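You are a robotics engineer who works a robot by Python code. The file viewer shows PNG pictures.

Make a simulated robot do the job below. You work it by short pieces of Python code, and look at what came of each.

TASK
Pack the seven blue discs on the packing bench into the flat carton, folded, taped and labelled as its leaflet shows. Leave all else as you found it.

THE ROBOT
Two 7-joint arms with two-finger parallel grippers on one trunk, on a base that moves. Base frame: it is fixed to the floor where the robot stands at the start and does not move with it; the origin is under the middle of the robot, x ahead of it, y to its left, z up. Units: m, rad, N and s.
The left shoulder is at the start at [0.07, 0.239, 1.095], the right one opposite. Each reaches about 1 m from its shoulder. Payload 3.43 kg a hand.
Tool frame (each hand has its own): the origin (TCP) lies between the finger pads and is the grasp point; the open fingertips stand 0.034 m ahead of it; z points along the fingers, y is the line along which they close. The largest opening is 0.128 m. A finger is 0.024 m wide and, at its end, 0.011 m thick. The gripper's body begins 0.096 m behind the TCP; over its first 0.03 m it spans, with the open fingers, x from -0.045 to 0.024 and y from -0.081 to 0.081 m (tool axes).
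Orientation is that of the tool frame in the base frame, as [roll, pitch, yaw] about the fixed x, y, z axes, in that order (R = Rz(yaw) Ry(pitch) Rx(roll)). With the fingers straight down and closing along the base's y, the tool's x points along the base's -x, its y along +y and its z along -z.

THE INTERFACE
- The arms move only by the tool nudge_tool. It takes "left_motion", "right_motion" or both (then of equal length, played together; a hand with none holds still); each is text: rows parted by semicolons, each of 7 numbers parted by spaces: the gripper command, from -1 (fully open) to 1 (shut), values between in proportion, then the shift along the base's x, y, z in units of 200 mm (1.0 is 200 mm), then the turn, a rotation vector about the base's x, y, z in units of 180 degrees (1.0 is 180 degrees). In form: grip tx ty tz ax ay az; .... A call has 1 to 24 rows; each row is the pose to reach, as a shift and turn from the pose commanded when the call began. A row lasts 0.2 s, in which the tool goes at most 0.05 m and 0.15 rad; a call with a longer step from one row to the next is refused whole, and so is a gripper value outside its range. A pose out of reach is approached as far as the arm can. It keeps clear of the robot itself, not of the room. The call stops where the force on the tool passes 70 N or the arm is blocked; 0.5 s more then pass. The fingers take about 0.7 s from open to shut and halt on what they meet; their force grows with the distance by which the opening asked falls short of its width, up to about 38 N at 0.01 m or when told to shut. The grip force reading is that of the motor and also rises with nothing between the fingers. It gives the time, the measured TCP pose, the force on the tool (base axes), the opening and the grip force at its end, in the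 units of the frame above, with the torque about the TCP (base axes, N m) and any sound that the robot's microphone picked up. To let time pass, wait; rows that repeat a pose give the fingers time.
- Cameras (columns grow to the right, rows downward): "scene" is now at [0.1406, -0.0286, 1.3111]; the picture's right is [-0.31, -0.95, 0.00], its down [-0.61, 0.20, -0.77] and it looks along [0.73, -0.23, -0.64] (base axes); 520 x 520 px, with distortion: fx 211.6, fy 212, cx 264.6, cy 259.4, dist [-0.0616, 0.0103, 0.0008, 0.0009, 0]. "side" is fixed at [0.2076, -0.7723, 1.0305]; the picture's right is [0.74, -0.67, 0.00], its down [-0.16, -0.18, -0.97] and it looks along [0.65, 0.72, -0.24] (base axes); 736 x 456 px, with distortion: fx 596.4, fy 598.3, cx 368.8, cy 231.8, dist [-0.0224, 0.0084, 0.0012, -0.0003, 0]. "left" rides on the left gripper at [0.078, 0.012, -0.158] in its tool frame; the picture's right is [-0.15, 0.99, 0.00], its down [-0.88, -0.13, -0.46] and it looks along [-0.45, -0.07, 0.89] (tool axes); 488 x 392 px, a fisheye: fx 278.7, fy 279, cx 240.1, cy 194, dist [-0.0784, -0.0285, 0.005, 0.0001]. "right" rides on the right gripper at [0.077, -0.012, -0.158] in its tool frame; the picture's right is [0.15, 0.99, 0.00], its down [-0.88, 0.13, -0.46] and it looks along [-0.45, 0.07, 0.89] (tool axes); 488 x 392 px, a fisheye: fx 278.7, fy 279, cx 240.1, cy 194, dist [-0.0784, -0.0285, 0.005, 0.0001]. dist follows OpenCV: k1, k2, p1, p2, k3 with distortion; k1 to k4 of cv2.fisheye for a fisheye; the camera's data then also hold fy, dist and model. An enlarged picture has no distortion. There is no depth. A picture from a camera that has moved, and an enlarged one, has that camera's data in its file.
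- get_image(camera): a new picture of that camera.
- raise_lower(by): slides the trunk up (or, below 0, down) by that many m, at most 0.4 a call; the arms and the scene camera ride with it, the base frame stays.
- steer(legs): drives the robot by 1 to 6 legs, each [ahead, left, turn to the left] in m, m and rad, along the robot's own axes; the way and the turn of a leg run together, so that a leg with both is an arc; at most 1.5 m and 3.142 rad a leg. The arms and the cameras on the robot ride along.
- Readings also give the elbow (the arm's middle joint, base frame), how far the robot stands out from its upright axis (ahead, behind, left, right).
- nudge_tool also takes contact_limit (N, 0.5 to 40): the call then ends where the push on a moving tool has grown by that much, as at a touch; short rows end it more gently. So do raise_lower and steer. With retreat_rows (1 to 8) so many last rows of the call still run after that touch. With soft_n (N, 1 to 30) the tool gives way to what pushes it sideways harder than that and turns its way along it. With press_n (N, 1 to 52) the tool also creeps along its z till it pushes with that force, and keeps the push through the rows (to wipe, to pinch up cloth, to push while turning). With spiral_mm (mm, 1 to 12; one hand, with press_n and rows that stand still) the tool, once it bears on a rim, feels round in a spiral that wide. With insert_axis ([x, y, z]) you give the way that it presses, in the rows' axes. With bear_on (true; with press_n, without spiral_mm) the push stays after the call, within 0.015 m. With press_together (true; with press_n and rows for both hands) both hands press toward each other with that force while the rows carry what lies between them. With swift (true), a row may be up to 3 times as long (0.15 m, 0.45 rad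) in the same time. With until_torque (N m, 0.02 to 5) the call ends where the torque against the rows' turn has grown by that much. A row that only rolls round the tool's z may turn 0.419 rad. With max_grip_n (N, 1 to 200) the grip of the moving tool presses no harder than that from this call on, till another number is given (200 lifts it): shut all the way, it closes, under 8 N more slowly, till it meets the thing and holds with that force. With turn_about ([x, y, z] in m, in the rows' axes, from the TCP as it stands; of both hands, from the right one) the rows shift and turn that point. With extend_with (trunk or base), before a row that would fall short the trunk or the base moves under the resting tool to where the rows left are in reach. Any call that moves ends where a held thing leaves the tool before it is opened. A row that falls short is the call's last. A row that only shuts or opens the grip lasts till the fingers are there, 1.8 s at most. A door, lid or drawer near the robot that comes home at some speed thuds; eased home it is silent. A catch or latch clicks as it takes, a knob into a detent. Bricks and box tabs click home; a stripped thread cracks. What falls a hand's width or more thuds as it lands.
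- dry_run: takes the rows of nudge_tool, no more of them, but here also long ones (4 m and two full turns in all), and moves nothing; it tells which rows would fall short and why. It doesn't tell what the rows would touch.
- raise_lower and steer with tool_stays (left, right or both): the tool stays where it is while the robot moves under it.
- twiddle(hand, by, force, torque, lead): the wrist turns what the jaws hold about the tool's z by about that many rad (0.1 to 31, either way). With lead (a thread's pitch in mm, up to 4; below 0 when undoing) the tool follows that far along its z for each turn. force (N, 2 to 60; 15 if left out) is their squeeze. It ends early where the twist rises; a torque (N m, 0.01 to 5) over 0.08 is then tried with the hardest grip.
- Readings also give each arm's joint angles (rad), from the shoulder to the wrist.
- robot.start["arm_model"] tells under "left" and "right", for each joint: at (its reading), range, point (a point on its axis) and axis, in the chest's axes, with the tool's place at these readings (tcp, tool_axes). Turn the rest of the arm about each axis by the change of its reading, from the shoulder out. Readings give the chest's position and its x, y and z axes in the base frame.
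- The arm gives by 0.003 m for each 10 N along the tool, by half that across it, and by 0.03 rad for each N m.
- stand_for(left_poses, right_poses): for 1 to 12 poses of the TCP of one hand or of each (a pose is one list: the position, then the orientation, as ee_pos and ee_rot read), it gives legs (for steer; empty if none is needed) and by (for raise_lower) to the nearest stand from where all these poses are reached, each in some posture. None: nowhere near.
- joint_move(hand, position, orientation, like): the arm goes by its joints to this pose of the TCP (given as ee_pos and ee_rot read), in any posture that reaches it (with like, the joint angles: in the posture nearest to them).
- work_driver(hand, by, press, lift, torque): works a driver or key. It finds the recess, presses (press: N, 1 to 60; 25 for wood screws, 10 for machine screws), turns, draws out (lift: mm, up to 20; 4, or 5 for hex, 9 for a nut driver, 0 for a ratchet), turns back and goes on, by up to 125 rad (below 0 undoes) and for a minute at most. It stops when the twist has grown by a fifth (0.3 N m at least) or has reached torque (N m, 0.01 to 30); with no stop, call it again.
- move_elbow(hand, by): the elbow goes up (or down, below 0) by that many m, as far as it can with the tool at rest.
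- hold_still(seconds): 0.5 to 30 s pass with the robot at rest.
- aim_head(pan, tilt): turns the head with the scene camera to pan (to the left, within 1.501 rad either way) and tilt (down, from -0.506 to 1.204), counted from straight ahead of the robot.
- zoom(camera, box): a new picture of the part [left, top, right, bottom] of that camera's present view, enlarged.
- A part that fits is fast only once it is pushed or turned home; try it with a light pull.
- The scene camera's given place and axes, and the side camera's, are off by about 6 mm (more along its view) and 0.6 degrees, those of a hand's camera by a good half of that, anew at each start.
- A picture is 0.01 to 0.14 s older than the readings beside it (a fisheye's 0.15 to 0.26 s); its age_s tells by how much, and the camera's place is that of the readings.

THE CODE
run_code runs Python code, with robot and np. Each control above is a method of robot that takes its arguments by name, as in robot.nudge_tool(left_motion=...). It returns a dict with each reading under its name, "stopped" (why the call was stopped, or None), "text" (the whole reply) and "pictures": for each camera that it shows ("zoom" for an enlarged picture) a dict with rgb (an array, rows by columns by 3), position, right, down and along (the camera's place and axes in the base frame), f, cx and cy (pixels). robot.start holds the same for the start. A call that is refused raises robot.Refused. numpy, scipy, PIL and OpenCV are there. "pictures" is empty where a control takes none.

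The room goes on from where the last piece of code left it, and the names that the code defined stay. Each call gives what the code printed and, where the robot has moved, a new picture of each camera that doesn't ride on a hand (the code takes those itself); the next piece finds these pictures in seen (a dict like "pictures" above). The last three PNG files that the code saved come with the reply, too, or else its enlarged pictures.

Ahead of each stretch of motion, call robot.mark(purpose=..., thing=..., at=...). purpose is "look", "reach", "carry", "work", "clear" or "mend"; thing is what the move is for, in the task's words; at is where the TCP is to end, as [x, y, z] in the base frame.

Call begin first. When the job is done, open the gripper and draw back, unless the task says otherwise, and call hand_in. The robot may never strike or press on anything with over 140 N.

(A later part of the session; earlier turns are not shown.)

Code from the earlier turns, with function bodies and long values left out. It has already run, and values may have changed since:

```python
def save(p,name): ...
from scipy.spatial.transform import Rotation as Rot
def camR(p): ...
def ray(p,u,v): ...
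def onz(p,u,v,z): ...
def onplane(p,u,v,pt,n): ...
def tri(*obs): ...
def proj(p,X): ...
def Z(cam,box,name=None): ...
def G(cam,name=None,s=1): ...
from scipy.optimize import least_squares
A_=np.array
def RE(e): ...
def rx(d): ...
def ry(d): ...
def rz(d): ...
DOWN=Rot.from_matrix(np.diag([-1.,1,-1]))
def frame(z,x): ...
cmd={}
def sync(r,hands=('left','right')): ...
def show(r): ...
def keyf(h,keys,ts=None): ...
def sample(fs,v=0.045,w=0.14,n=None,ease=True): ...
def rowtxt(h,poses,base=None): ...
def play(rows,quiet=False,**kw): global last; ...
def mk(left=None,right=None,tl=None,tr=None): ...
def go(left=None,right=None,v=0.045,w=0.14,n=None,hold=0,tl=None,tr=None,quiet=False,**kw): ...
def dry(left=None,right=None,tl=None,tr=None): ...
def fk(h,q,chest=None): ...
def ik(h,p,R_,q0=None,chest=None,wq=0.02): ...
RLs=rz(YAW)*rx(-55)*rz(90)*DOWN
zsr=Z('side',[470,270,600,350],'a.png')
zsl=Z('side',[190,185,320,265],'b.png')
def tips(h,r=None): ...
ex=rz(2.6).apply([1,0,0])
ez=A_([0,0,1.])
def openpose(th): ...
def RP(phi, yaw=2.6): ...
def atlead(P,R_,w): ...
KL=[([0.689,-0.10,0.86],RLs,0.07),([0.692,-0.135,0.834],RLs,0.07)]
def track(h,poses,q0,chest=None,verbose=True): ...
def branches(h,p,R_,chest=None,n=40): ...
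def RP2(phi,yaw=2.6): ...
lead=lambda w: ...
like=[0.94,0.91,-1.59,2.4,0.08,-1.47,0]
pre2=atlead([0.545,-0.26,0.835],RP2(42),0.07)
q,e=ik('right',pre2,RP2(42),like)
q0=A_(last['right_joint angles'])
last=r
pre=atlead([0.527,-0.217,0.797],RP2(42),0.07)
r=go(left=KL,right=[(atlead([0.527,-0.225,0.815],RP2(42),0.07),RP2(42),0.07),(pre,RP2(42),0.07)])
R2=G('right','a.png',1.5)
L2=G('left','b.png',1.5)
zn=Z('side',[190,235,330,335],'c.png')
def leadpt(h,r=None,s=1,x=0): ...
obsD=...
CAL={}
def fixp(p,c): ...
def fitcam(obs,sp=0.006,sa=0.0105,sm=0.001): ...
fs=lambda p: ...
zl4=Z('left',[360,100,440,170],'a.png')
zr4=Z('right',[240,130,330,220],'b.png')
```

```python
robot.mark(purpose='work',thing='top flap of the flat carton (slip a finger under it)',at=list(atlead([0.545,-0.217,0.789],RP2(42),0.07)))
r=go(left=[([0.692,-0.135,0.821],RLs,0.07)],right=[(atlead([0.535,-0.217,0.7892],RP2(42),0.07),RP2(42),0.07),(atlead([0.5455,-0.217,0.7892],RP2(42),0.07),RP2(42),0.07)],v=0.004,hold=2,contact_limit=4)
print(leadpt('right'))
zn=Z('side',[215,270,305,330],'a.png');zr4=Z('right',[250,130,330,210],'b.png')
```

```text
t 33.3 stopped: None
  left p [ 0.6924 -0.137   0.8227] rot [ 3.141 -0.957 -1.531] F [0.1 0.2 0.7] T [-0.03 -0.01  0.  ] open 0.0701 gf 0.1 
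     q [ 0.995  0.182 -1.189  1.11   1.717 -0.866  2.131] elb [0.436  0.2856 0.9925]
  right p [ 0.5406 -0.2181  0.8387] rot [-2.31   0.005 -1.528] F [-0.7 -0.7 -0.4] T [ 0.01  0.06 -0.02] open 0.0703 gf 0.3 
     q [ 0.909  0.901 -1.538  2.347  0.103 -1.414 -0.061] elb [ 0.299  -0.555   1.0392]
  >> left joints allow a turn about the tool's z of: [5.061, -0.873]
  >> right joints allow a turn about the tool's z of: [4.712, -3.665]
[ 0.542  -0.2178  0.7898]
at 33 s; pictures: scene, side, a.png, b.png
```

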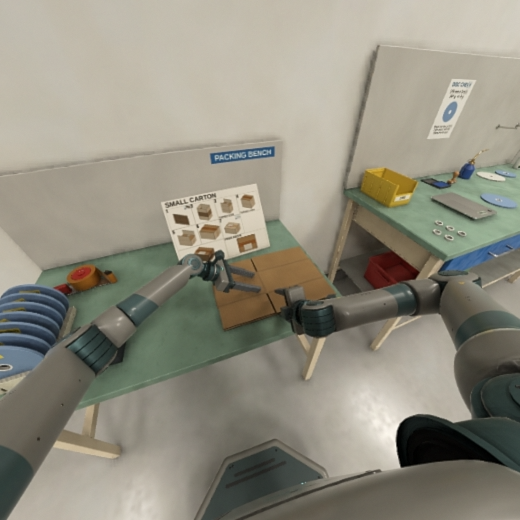

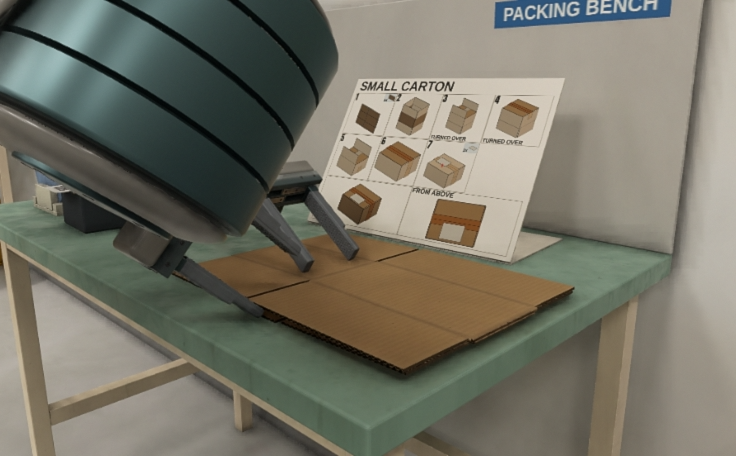

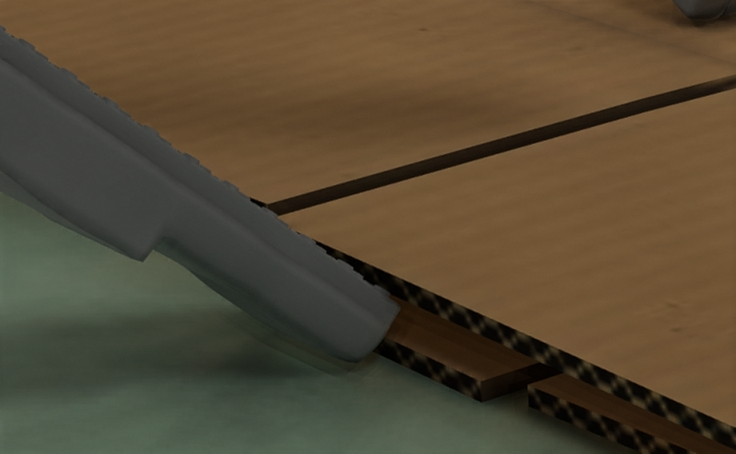

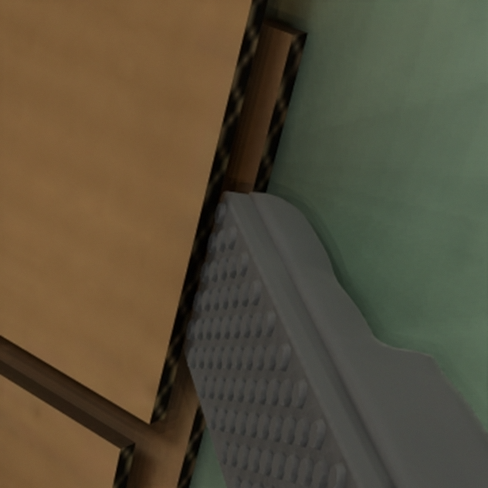

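```python
R42=RP2(42)
robot.mark(purpose='work',thing='top flap of the flat carton (lift it)',at=list(atlead([0.553,-0.217,0.808],R42,0.07)))
r=go(right=[(atlead([0.5485,-0.217,0.7885],R42,0.07),R42,0.07)],n=2,hold=1,quiet=True);print(leadpt('right'),r['right_force'])
r=go(right=[(atlead([0.5505,-0.217,0.796],R42,0.07),R42,0.07),(atlead([0.553,-0.217,0.808],R42,0.07),R42,0.07)],v=0.004,hold=3)
print(leadpt('right'))
zn=Z('side',[200,235,350,335],'a.png');zr4=Z('right',[230,110,350,230],'b.png')
```

```text
[ 0.5485 -0.2188  0.7885] [0.0, 0.8, -1.4]
t 36.1 stopped: None
  left p [ 0.6919 -0.1359  0.8225] rot [ 3.137 -0.958 -1.527] F [-0.1  0.3  3.8] T [-0.06  0.14 -0.02] open 0.0701 gf 0.1 
     q [ 0.995  0.182 -1.185  1.108  1.721 -0.869  2.131] elb [0.4367 0.2869 0.9931]
  right p [ 0.5505 -0.2189  0.8558] rot [-2.31   0.004 -1.528] F [-0.5 -0.6 -3.9] T [-0.06  0.02  0.03] open 0.0708 gf 1.5 
     q [ 0.944  0.902 -1.513  2.36   0.155 -1.428 -0.08 ] elb [ 0.3084 -0.5577  1.0482]
  >> right joints allow a turn about the tool's z of: [4.712, -3.665]
[ 0.5518 -0.2186  0.8067]
at 36 s; pictures: scene, side, a.png, b.png
```

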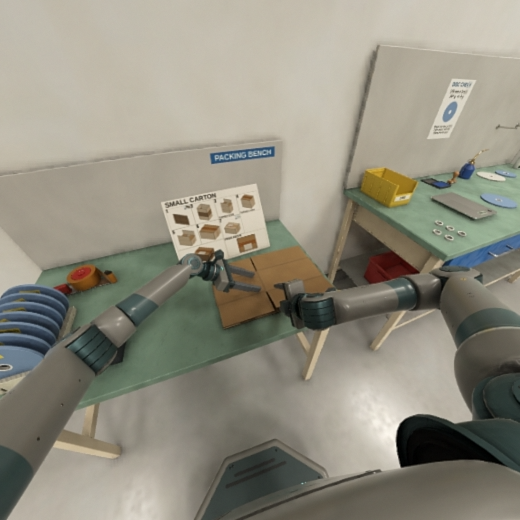

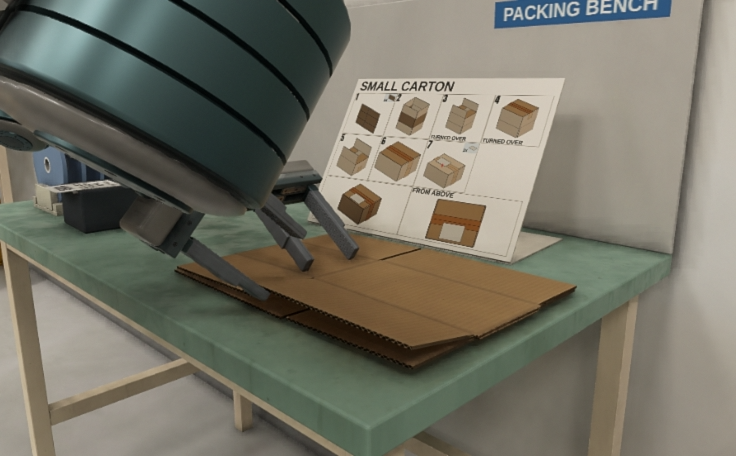

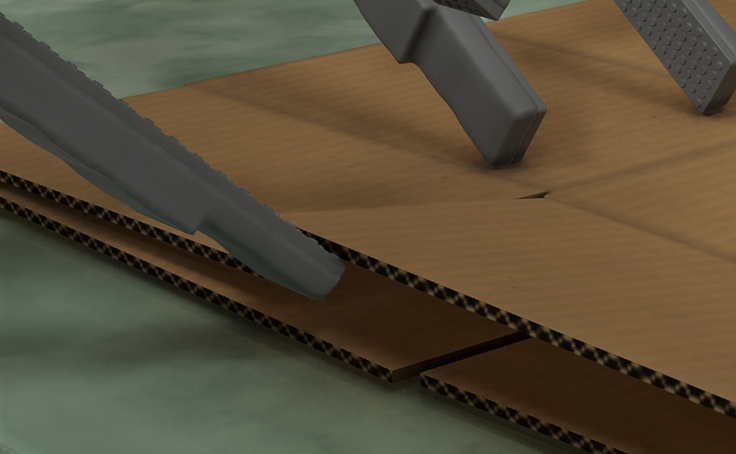

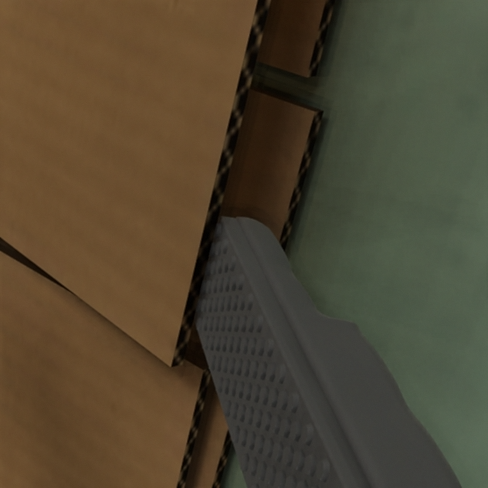

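```python
def flapup(g,rad): return A_([0.641-rad*np.cos(np.radians(g)),-0.217,0.7905+rad*np.sin(np.radians(g))])
robot.mark(purpose='work',thing='top flap of the flat carton (lift it)',at=list(atlead(flapup(38,0.085),R42,0.07)))
r=go(left=[([0.692,-0.135,0.8185],RLs,0.07),(None,None,None)],tl=[0.2,1],right=[(atlead(flapup(g,rad),R42,0.07),R42,0.07) for g,rad in((18,0.089),(28,0.087),(38,0.085))],v=0.007,hold=3)
print(leadpt('right'))
zn=Z('side',[200,215,400,345],'a.png');G('right','b.png',1.5)
```

```text
t 38.2 stopped: None
  left p [ 0.6917 -0.1363  0.8217] rot [ 3.133 -0.961 -1.523] F [ 0.6 -0.2  8.6] T [-0.15  0.22  0.  ] open 0.0701 gf 0.1 
     q [ 0.991  0.18  -1.182  1.105  1.724 -0.869  2.122] elb [0.4353 0.2859 0.9904]
  right p [ 0.5727 -0.2186  0.8919] rot [-2.309 -0.001 -1.525] F [-1.   0.3 -4.5] T [-0.08  0.07  0.03] open 0.071 gf 2.3 
     q [ 1.038  0.901 -1.489  2.356  0.271 -1.438 -0.112] elb [ 0.3218 -0.556   1.0701]
  >> left joints allow a turn about the tool's z of: [5.061, -0.873]
  >> right joints allow a turn about the tool's z of: [4.712, -3.665]
[ 0.574  -0.2186  0.8428]
at 38 s; pictures: scene, side, a.png, b.png
```

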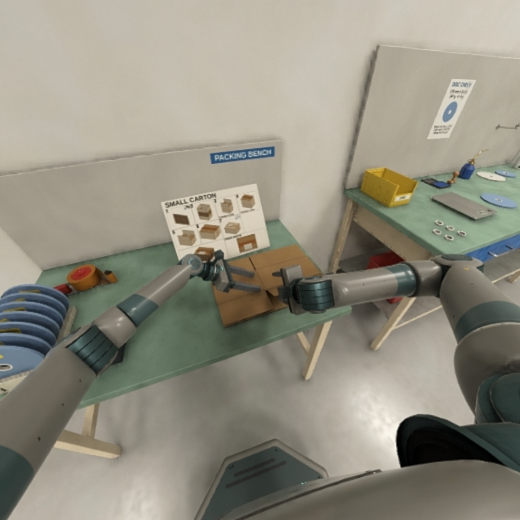

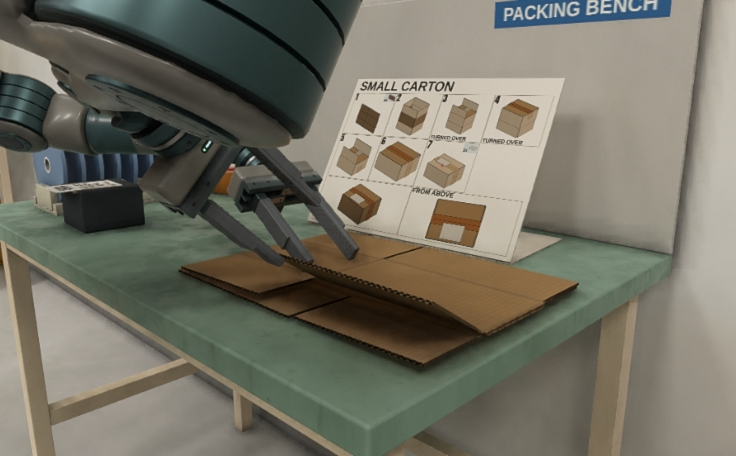

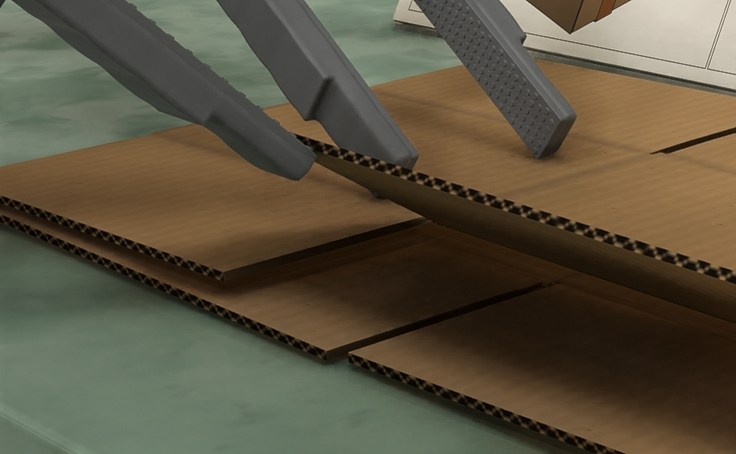

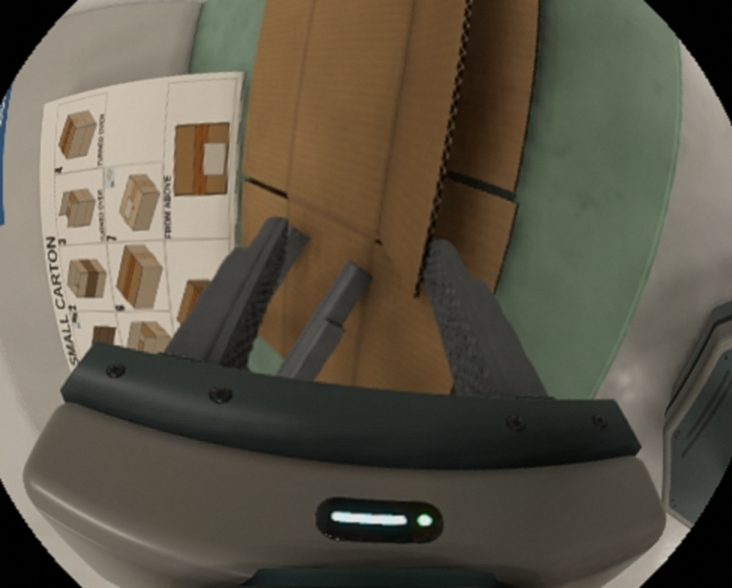

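```python
def flapup(g,rad,y=-0.217): return A_([0.651-rad*np.cos(np.radians(g)),y,0.7905+rad*np.sin(np.radians(g))])
R28=RP2(28)
robot.mark(purpose='reach',thing='top flap of the flat carton (pinch it)',at=list(atlead(flapup(17,0.083),R28,0.07)))
r=go(left=[([0.692,-0.135,0.817],RLs,0.07),(None,None,None)],tl=[0.2,1],right=[(atlead(flapup(28,0.090),RP2(33),0.07),RP2(33),0.07),(atlead(flapup(17,0.083),R28,0.07),R28,0.07)],v=0.007,w=0.06,hold=3)
print(leadpt('right'))
zn=Z('side',[200,215,400,345],'a.png');G('right','b.png',1.5)
```

```text
t 40.7 stopped: None
  left p [ 0.6929 -0.1364  0.8226] rot [-3.14  -0.965 -1.535] F [0.5 0.1 9.6] T [-0.2   0.   -0.03] open 0.0701 gf 0.1 
     q [ 0.99   0.18  -1.182  1.105  1.723 -0.866  2.117] elb [0.4342 0.2837 0.9918]
  right p [ 0.5557 -0.2176  0.8624] rot [-2.062  0.002 -1.525] F [ 1.5 -0.4  1. ] T [-0.03 -0.09  0.04] open 0.0706 gf 0.1 
     q [ 0.845  0.906 -1.559  2.349 -0.232 -1.405  0.002] elb [ 0.2867 -0.5556  1.0244]
  >> left joints allow a turn about the tool's z of: [5.061, -0.873]
  >> right joints allow a turn about the tool's z of: [4.712, -3.665]
[ 0.569  -0.2169  0.8152]
at 41 s; pictures: scene, side, a.png, b.png
```

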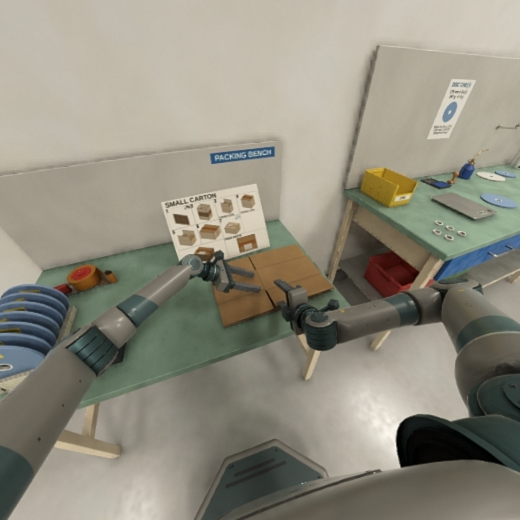

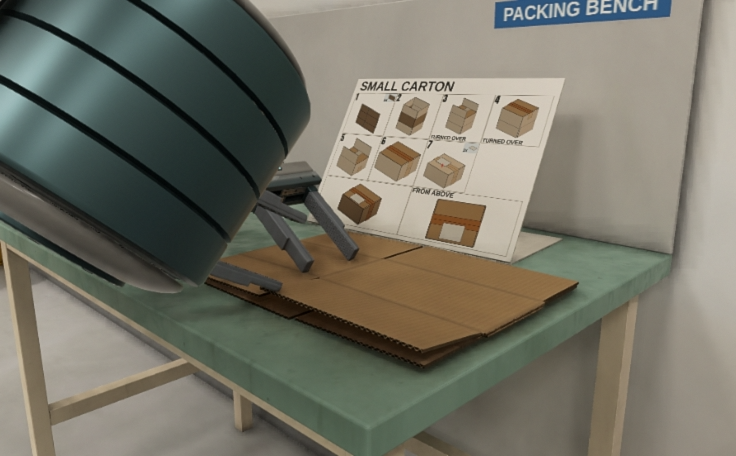

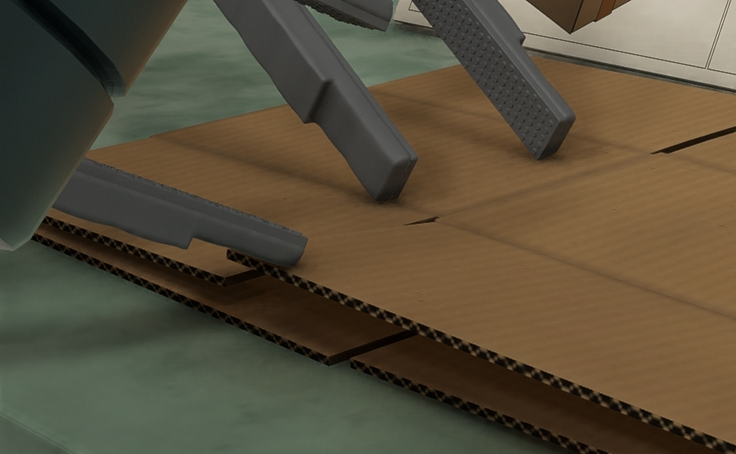

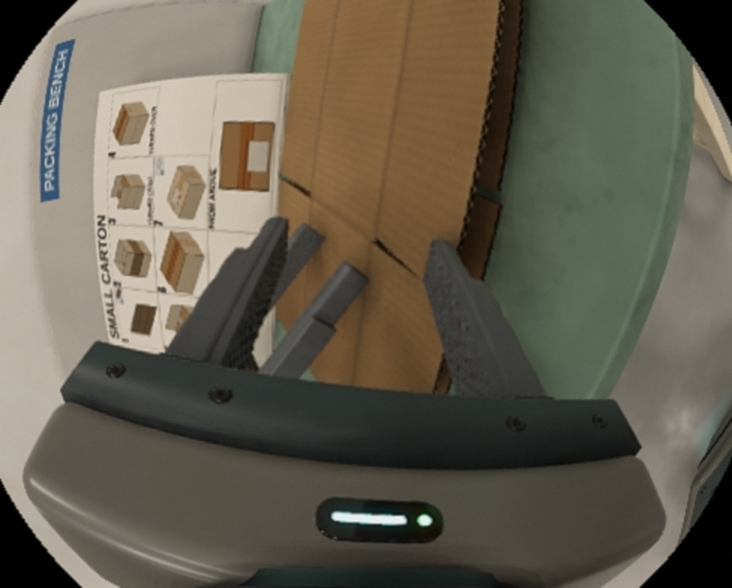

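```python
zl4=Z('left',[330,100,450,200],'a.png');R3=G('right')
for n,uv in dict(top=(228,250),topb=(228,259),AB=(222,277),bot=(328,355),botb=(330,365),DC=(352,360)).items(): print(n,onplane(fs(zn),*uv,[0.5555,-0.2,0],ex))
print(tri((fs(zn),328,355),(R3,497/1.5,205/1.5)),tri((fs(zn),439,218),(R3,375/1.5,239/1.5)))
zr4=Z('right',[250,90,370,210],'b.png')
```

```text
top [ 0.5557 -0.2038  0.8066]
topb [ 0.5557 -0.2036  0.8034]
AB [ 0.5555 -0.1997  0.7962]
bot [ 0.5581 -0.2566  0.785 ]
botb [ 0.5581 -0.2575  0.7819]
DC [ 0.5586 -0.2688  0.7868]
(array([ 0.5614, -0.2545,  0.7849]), [0.002, 0.002]) (array([ 0.6499, -0.1957,  0.7967]), [0.0012, 0.0012])
at 41 s; pictures: a.png, b.png
```

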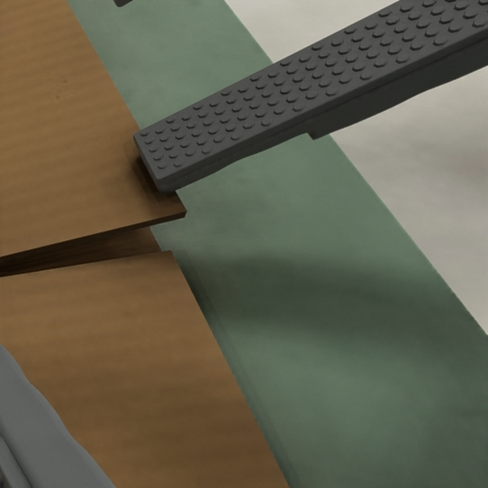

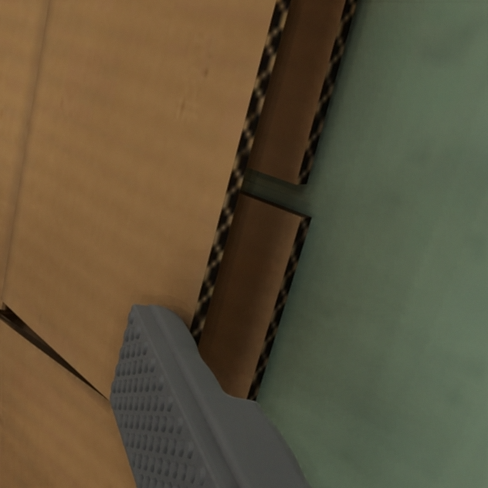

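```python
R10=RP2(10)
robot.mark(purpose='mend',thing='top flap of the flat carton (get under it again)',at=list(atlead([0.55,-0.22,0.7975],R10,0.11)))
K=[(atlead([0.548,-0.218,0.820],RP2(22),0.08),RP2(22),0.08),(atlead([0.541,-0.22,0.805],RP2(14),0.10),RP2(14),0.10),(atlead([0.548,-0.22,0.7985],R10,0.11),R10,0.11)]
dry(right=K)
r=go(right=K,v=0.012,w=0.08,hold=2)
print(leadpt('right'))
zn=Z('side',[200,235,350,335],'a.png');zr4=Z('right',[260,90,400,230],'b.png');zl4=Z('left',[330,100,450,200],'c.png')
```

```text
4 rows: every row is in reach
t 42.4 stopped: None
  left p [ 0.6928 -0.1364  0.8226] rot [-3.14  -0.963 -1.535] F [0.1 0.  9. ] T [-0.13  0.01 -0.01] open 0.0701 gf 0.2 
     q [ 0.99   0.18  -1.182  1.103  1.723 -0.866  2.117] elb [0.4332 0.2836 0.9912]
  right p [ 0.5223 -0.2221  0.8585] rot [-1.749 -0.001 -1.528] F [-0.9 -0.6 -0.3] T [ 0.01  0.02 -0.01] open 0.1104 gf 0.0 
     q [ 0.667  0.906 -1.642  2.302 -0.794 -1.435  0.147] elb [ 0.248  -0.5542  0.9852]
  >> right joints allow a turn about the tool's z of: [4.887, -3.665]
[ 0.546  -0.2211  0.7981]
at 42 s; pictures: scene, side, a.png, b.png, c.png
```

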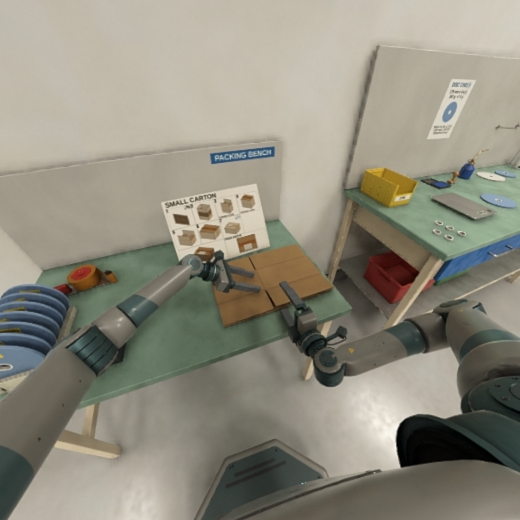

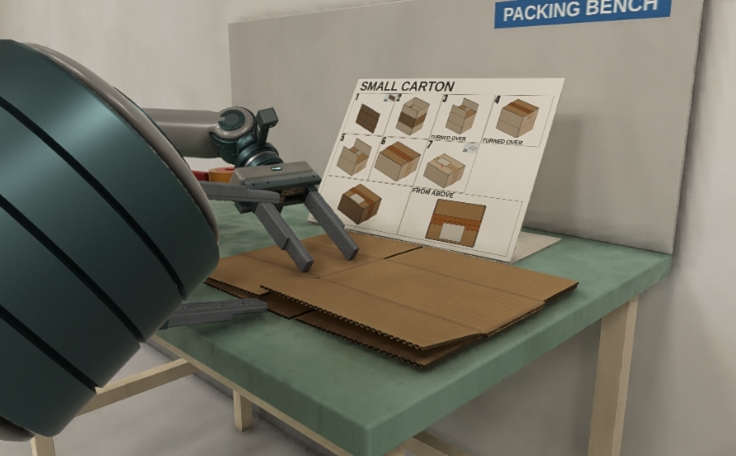

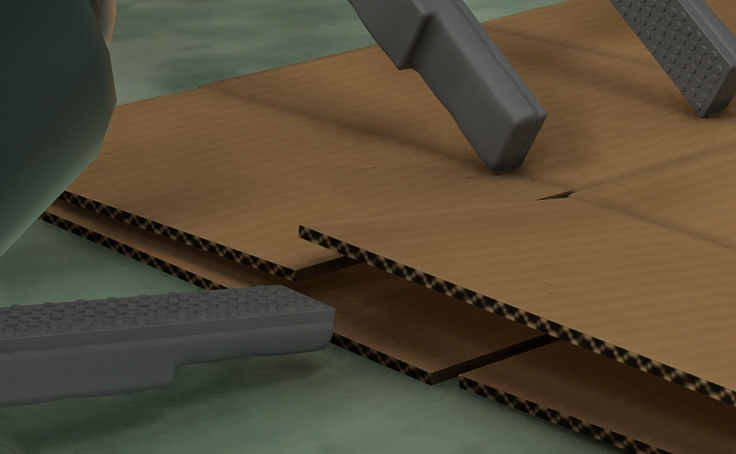

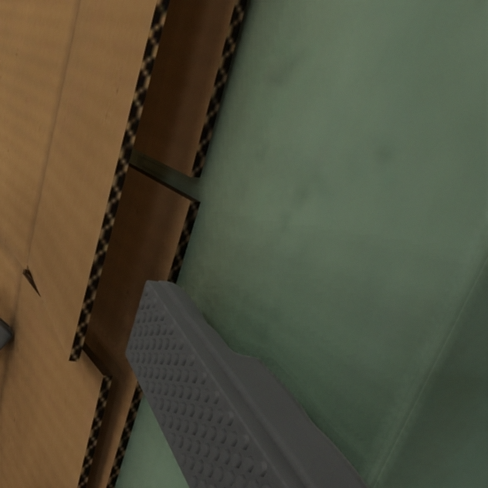

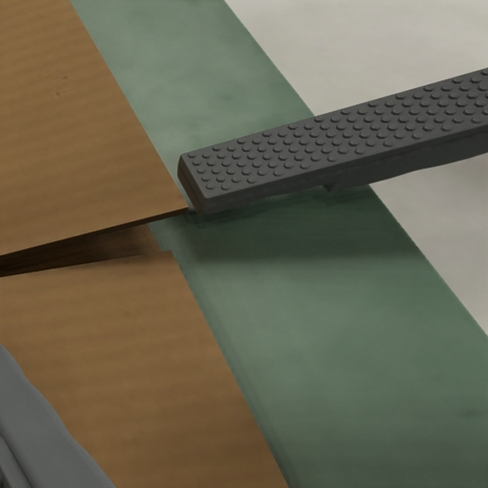

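```python
def flapup(g,rad,y=-0.219): return A_([0.650-rad*np.cos(np.radians(g)),y,0.7925+rad*np.sin(np.radians(g))])
R22=RP2(22)
Lp=flapup(21,0.050)
robot.mark(purpose='reach',thing='top flap of the flat carton (pinch it)',at=list(atlead(Lp,R22,0.003)))
r=go(right=[(atlead([0.597,-0.219,0.7985],R10,0.11),R10,0.11)],v=0.015,contact_limit=6,quiet=True);print(r['stopped'],leadpt('right'),r['right_force'])
if not r['stopped']:
    r=go(right=[(atlead(flapup(15,0.052),RP2(15),0.09),RP2(15),0.09),(atlead(Lp,R22,0.06),R22,0.06),(atlead(Lp,R22,0.02),R22,0.02),(atlead(Lp,R22,0.003),R22,0.0)],v=0.009,w=0.05,hold=3)
zn=Z('side',[200,215,400,345],'a.png');G('right','b.png',1.5);G('left','c.png',1.5)
```

```text
None [ 0.5962 -0.2214  0.798 ] [-0.7, 0.0, -0.9]
t 47.3 stopped: None
  left p [ 0.6929 -0.1364  0.8226] rot [-3.138 -0.963 -1.535] F [-0.5  0.5  8.5] T [-0.15 -0.02 -0.03] open 0.0701 gf 0.1 
     q [ 0.99   0.18  -1.182  1.105  1.723 -0.866  2.117] elb [0.4331 0.2875 0.9892]
  right p [ 0.573  -0.2217  0.8254] rot [-1.942 -0.005 -1.524] F [ 1.4 -1.1  2.2] T [-0.27 -0.4   0.1 ] open 0.0025 gf 37.3 
     q [ 0.759  0.88  -1.588  2.201 -0.473 -1.312  0.101] elb [ 0.2761 -0.5501  0.9983]
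  >> right joints allow a turn about the tool's z of: [4.712, -3.665]
at 47 s; pictures: scene, side, a.png, b.png, c.png
```

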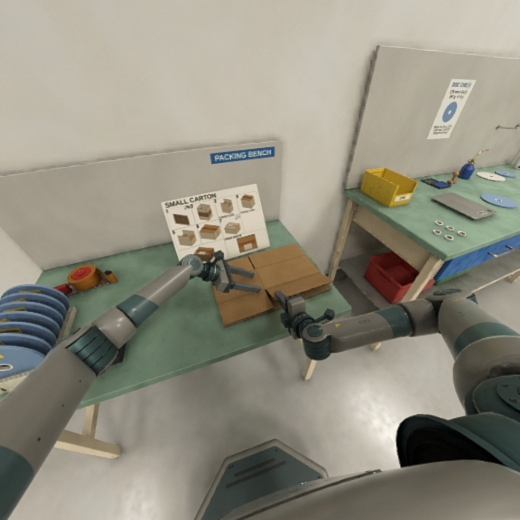

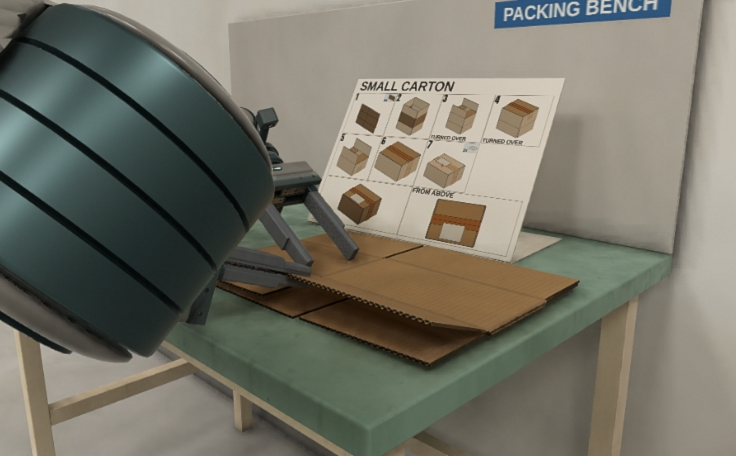

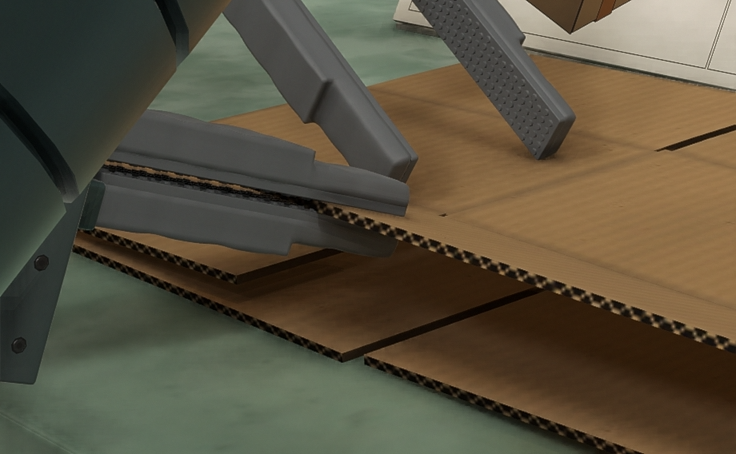

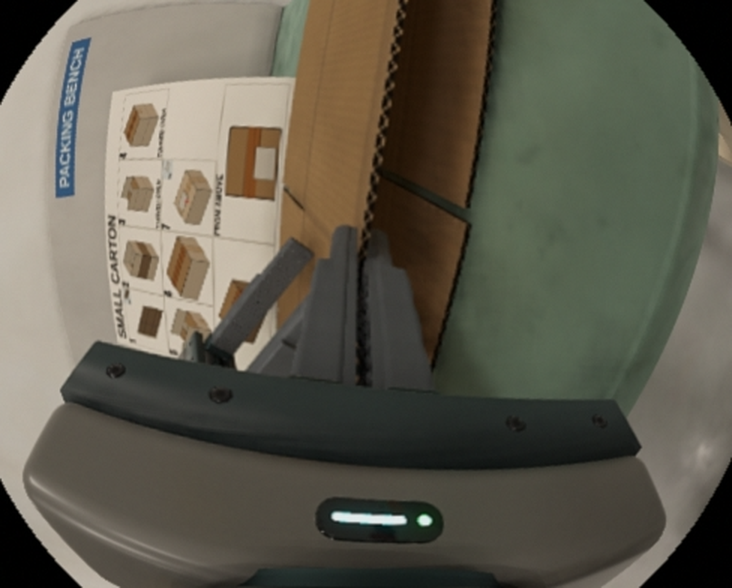

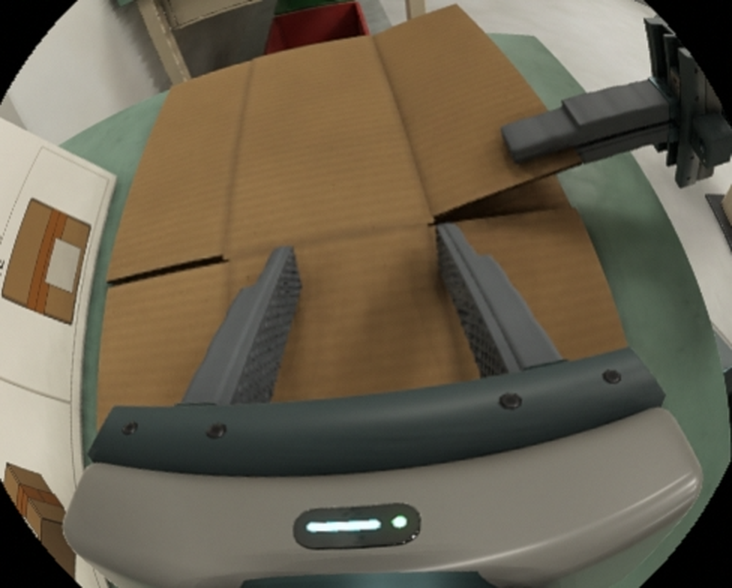

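```python
L3=G('left');D4=fs(seen['side'])
a=onz(L3,433/1.5,221/1.5,0.794);b=onz(L3,225/1.5,259/1.5,0.794);c=onz(L3,108/1.5,282/1.5,0.794);print(a,b,c,np.degrees(np.arctan2(*(c-a)[[1,0]])))
print(onz(fs(zn),442,216,0.794),onz(fs(zn),662,151,0.794),onz(D4,579,280,0.794),onz(D4,548,298,0.794),onz(D4,490,332,0.794))
print('leaflet',onz(L3,117/1.5,177/1.5,0.783),onz(L3,75/1.5,430/1.5,0.783),onz(D4,306,221,0.783),onz(D4,510,263,0.783))
```

```text
[ 0.6528 -0.1869  0.794 ] [ 0.771  -0.1774  0.794 ] [ 0.8634 -0.1737  0.794 ] 3.5720242870536896
[ 0.6548 -0.19    0.794 ] [ 0.7749 -0.1806  0.794 ] [ 0.8947 -0.4157  0.794 ] [ 0.805 -0.426  0.794] [ 0.6727 -0.4417  0.794 ]
leaflet [ 0.9086 -0.2935  0.783 ] [ 0.8872 -0.0723  0.783 ] [0.8642 0.1276 0.783 ] [ 0.9234 -0.2916  0.783 ]
at 47 s; pictures: none, as the robot has not moved
```

```python
YC=4.6
ex=rz(YC).apply([1,0,0]);ey=rz(YC).apply([0,1,0])
RLs=rz(YC)*rx(-55)*rz(90)*DOWN
robot.mark(purpose='reach',thing='flat carton (hold its left fold down)',at=[0.696,0.028,0.8108])
r=go(left=[([0.693,-0.11,0.835],RLs,0.07),([0.695,0.03,0.83],RLs,0.07),([0.696,0.042,0.816],RLs,0.07),([0.696,0.034,0.8105],RLs,0.07)],v=0.035,quiet=True)
r=go(left=[([0.696,0.022,0.8105],RLs,0.07)],v=0.002,contact_limit=3,hold=2)
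G('left','a.png',1.5)
```

```text
t 50.8 stopped: stopped in row 5 (left hand): the force on the tool changed by as much as was asked; the commanded pose now lies on the row's line, as far along as the tool got
  left p [0.6962 0.0311 0.8111] rot [-3.14  -0.959 -1.498] F [-0.5  1.6 -0.2] T [ 0.   -0.01 -0.01] open 0.0701 gf 0.1 
     q [ 0.916  0.459 -1.086  1.234  1.822 -0.956  1.986] elb [0.3927 0.4065 0.9886]
  right p [ 0.5716 -0.222   0.8251] rot [-1.936 -0.005 -1.53 ] F [-1.1 -0.5 -0.4] T [-0.08 -0.21  0.  ] open 0.0025 gf 39.0 
     q [ 0.77   0.878 -1.609  2.201 -0.483 -1.323  0.115] elb [ 0.2778 -0.5484  0.9993]
  >> left joints allow a turn about the tool's z of: [4.887, -1.047]
  >> stopped in row 5 (left hand): the force on the tool changed by as much as was asked; the commanded pose now lies on the row's line, as far along as the tool got
at 51 s; pictures: scene, side, a.png
```

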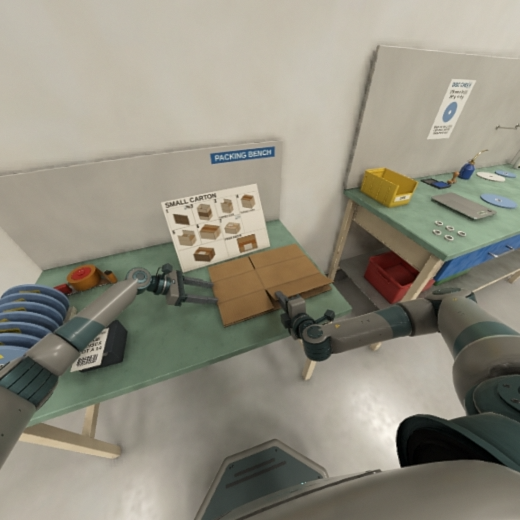

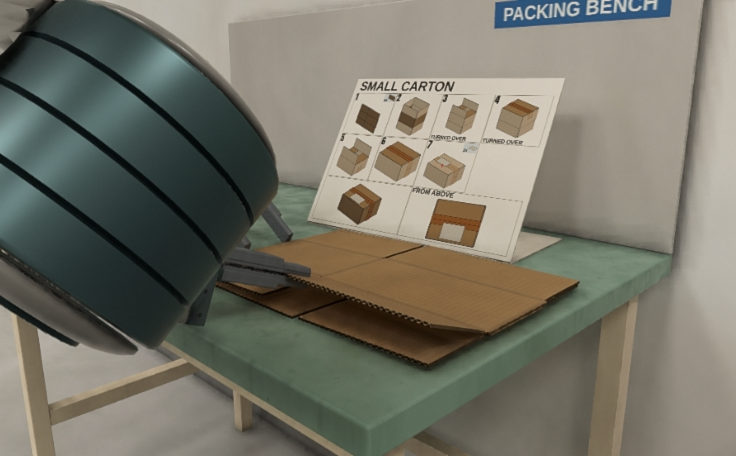

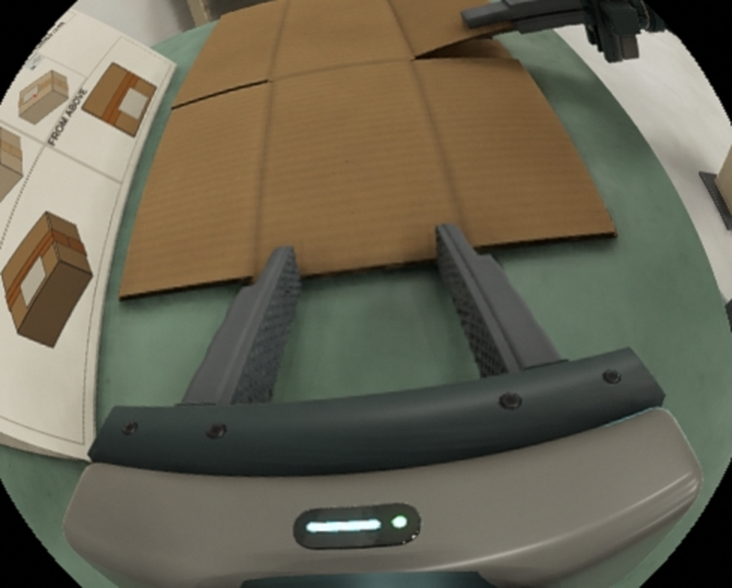

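```python
sync(last);cmd['right'][2]=0.0
H0=A_([0.656,-0.217,0.7925])       # point on the pinched flap's hinge line
Rg0=cmd['right'][1];pg0=cmd['right'][0].copy()
def openp(th,pitch_up=0,roll=0,bias=0.003):
    t=np.radians(th);t0=np.radians(2.2)
    sh=min(0,0.017/np.tan(t)-0.003/np.sin(t)-0.0107) if th>45 else 0
    H=H0+0.19*((np.cos(t0)-np.cos(t))*ey+(np.sin(t)-np.sin(t0))*ez)+(bias+sh)*ey
    Q=Rot.from_rotvec(ex*np.radians(roll))*Rot.from_rotvec(-ey*np.radians(pitch_up))
    return H+Q.apply(pg0-H0),Q*Rg0,0.0
robot.mark(purpose='work',thing='flat carton (open it into a sleeve)',at=list(openp(20,8,3)[0]))
r=go(right=lambda s:openp(2.2+s*17.8,8*s,3*min(1,3*s),0.003*min(1,5*s)),v=0.008,hold=3,contact_limit=20)
G('right','a.png',1.5);G('left','b.png',1.5)
```

```text
t 53.5 stopped: None
  left p [0.6967 0.03   0.8108] rot [-3.141 -0.96  -1.495] F [0.6 3.8 3.4] T [ 0.02  0.06 -0.11] open 0.07 gf 0.2 
     q [ 0.918  0.459 -1.084  1.23   1.826 -0.963  1.983] elb [0.395  0.4044 0.9868]
  right p [ 0.5678 -0.2104  0.8707] rot [-1.805  0.025 -1.535] F [-1.  -4.1 -0.4] T [-0.92  0.03 -0.25] open 0.0028 gf 37.9 
     q [ 0.745  0.869 -1.574  2.265 -0.609 -1.388  0.115] elb [ 0.2744 -0.5445  0.9957]
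  >> right joints allow a turn about the tool's z of: [4.712, -3.665]
at 54 s; pictures: scene, side, a.png, b.png
```

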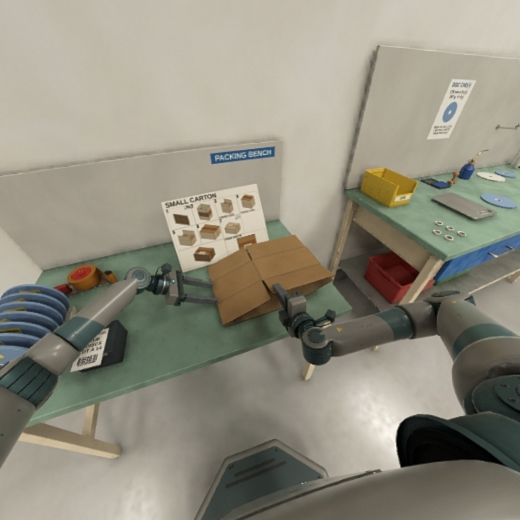

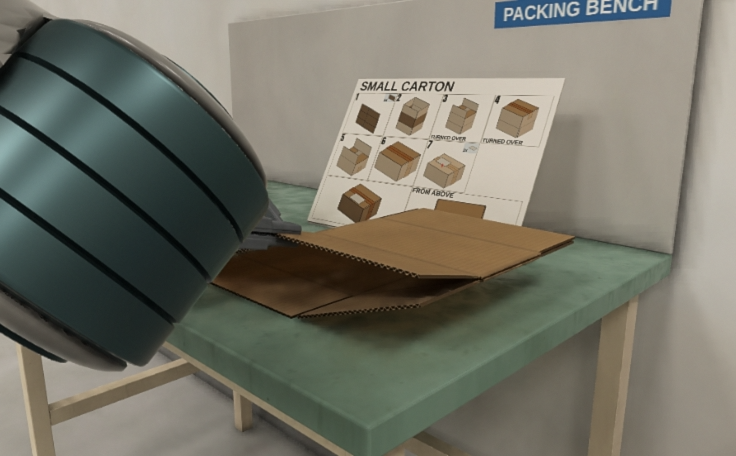

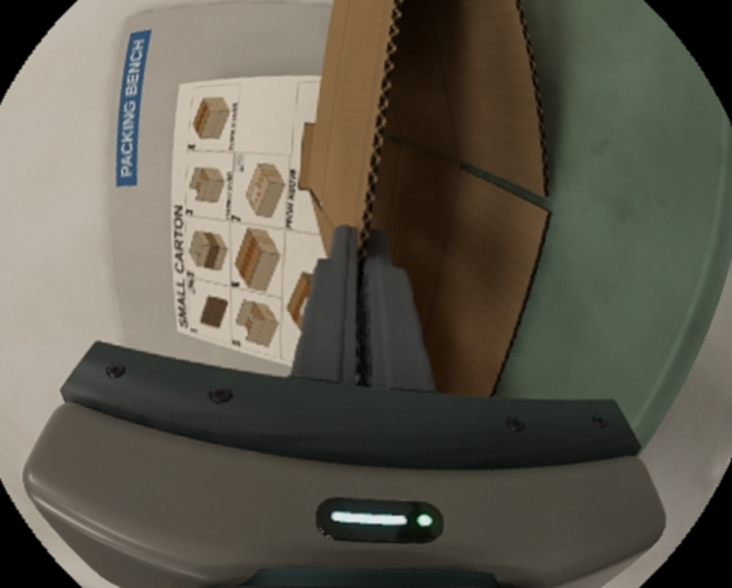

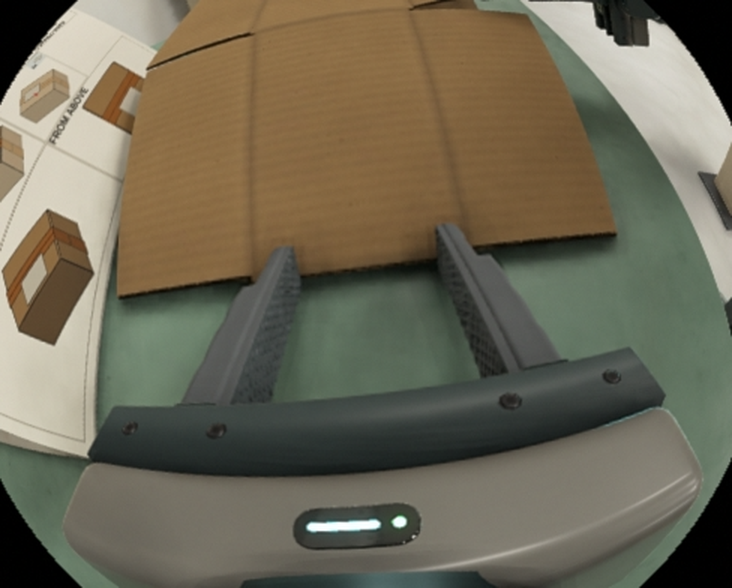

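```python
f=lambda s:openp(20+s*70,8+8*min(1,2*s),3-2.5*min(1,2*s),0.003)
dry(right=f)
robot.mark(purpose='work',thing='flat carton (open it into a sleeve)',at=list(f(1)[0]))
r=go(right=f,v=0.015,hold=3)
G('right','a.png',1.5);G('left','b.png',1.5)
```

```text
6 rows: every row is in reach
t 57.4 stopped: None
  left p [0.6961 0.032  0.8113] rot [ 3.139 -0.959 -1.499] F [-0.9  2.3  2.1] T [-0.03  0.06 -0.16] open 0.0704 gf 0.8 
     q [ 0.916  0.459 -1.082  1.229  1.827 -0.963  1.979] elb [0.3938 0.4039 0.9868]
  right p [ 0.5533 -0.0418  0.9827] rot [-1.662  0.004 -1.542] F [ 1.  -2.   2.6] T [-0.33 -0.12 -0.31] open 0.0026 gf 38.2 
     q [ 0.834  0.405 -1.543  2.325 -0.658 -1.803 -0.23 ] elb [ 0.371  -0.3778  0.9459]
  >> right joints allow a turn about the tool's z of: [4.014, -3.142]
at 57 s; pictures: scene, side, a.png, b.png
```

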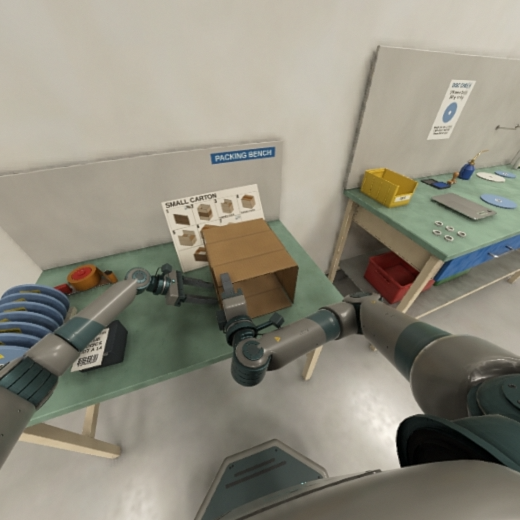

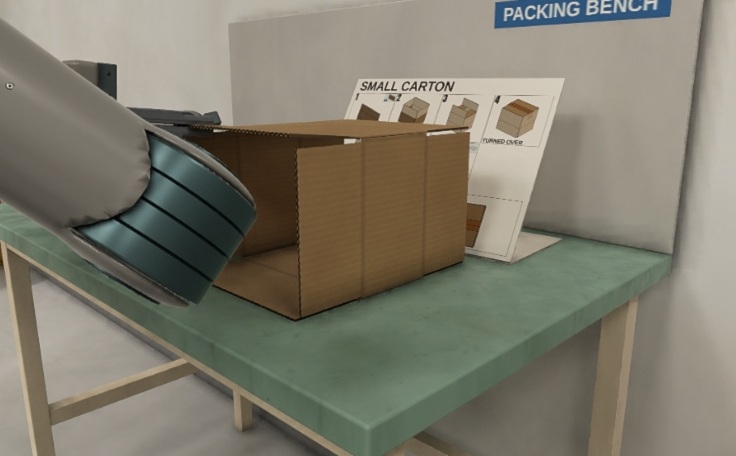

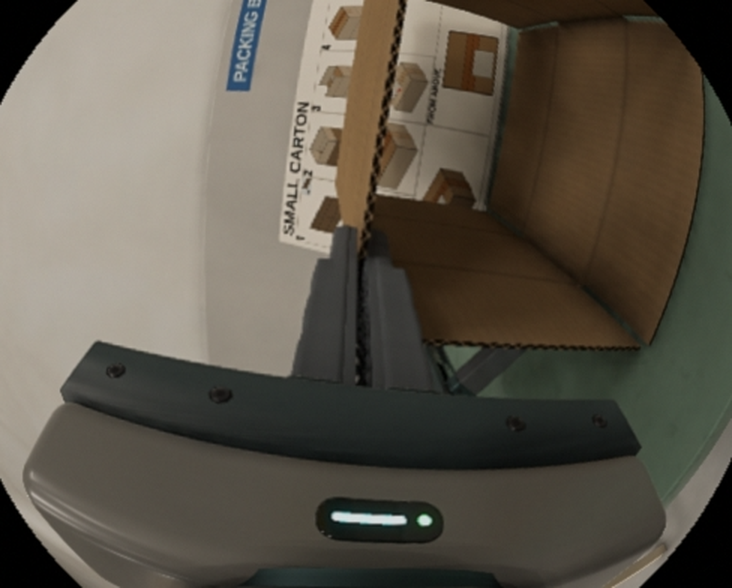

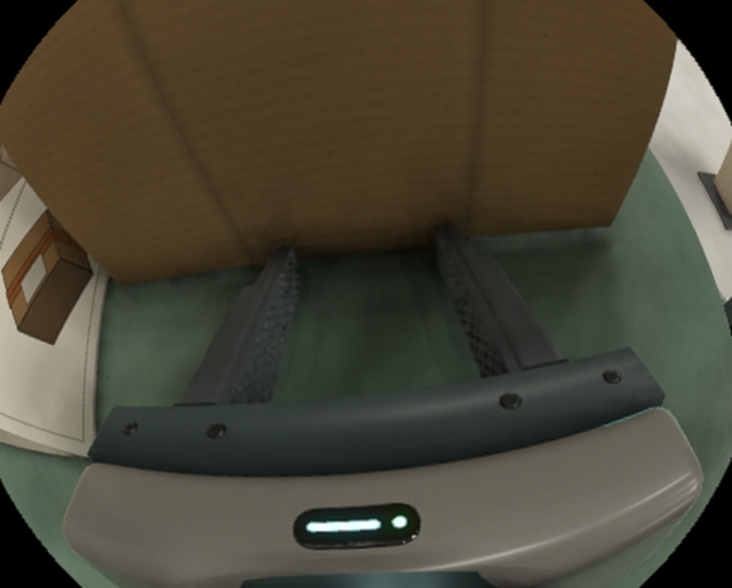

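```python
pL0=cmd['left'][0].copy();RL0=cmd['left'][1];cornerL=A_([0.012,0,0.034]);cL0=pL0+RL0.apply(cornerL)
pR0=cmd['right'][0].copy();RR0=cmd['right'][1]
def over(o,lean=5,back=0.0,lift=0.0):
    t=np.radians(o)
    Rl=Rot.from_rotvec(-ex*np.radians(lean))*RL0
    c=cL0-ey*((0.19-0.018)*np.sin(t)-back)+ez*0.002*min(1,lean/5)
    return (c-Rl.apply(cornerL),Rl,0.07),(pR0+ez*(0.19*(np.cos(t)-1)+lift),RR0,0.0)
robot.mark(purpose='work',thing='carton (over-bend the sleeve so that it stays square)',at=list(over(22)[0][0]))
r=go(left=lambda s:over(22*s,5*min(1,2*s))[0],right=lambda s:over(22*s,lift=0.001*s)[1],v=0.012,hold=3)
Ra=G('right','a.png',1.5)
r=go(left=lambda s:over(22*(1-s),back=0.012*s)[0],right=lambda s:over(22*(1-s),lift=0.001+0.004*s)[1],v=0.02,hold=3)
Rb=G('right','b.png',1.5);G('left','c.png',1.5)
```

```text
t 59.5 stopped: None
  left p [ 0.7015 -0.0334  0.8102] rot [ 3.141 -1.047 -1.495] F [ 1.1  1.9 -0.7] T [ 0.02  0.   -0.04] open 0.0703 gf 0.1 
     q [ 0.892  0.342 -1.052  1.155  1.836 -0.916  1.939] elb [0.404  0.3581 0.9714]
  right p [ 0.5537 -0.0431  0.9701] rot [-1.666  0.006 -1.531] F [ 0.3 -1.5 -0.3] T [-0.25  0.06 -0.17] open 0.0026 gf 38.2 
     q [ 0.826  0.415 -1.564  2.306 -0.667 -1.782 -0.199] elb [ 0.3666 -0.381   0.9409]
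  >> left joints allow a turn about the tool's z of: [4.887, -1.571]
  >> right joints allow a turn about the tool's z of: [4.189, -3.142]
t 62.1 stopped: None
  left p [0.6944 0.042  0.8097] rot [-3.139 -1.047 -1.495] F [-0.4  1.7 -0.2] T [ 0.04 -0.03 -0.02] open 0.0703 gf 0.0 
     q [ 0.853  0.461 -0.997  1.204  1.888 -0.983  1.876] elb [0.381  0.4074 0.9705]
  right p [ 0.5526 -0.0437  0.9878] rot [-1.661  0.019 -1.528] F [-0.3 -1.6 -0.6] T [-0.02  0.2  -0.1 ] open 0.0026 gf 38.1 
     q [ 0.799  0.41  -1.494  2.337 -0.661 -1.765 -0.26 ] elb [ 0.3629 -0.379   0.9365]
  >> left joints allow a turn about the tool's z of: [4.887, -1.222]
  >> right joints allow a turn about the tool's z of: [3.665, -3.142]
at 62 s; pictures: scene, side, a.png, b.png, c.png
```

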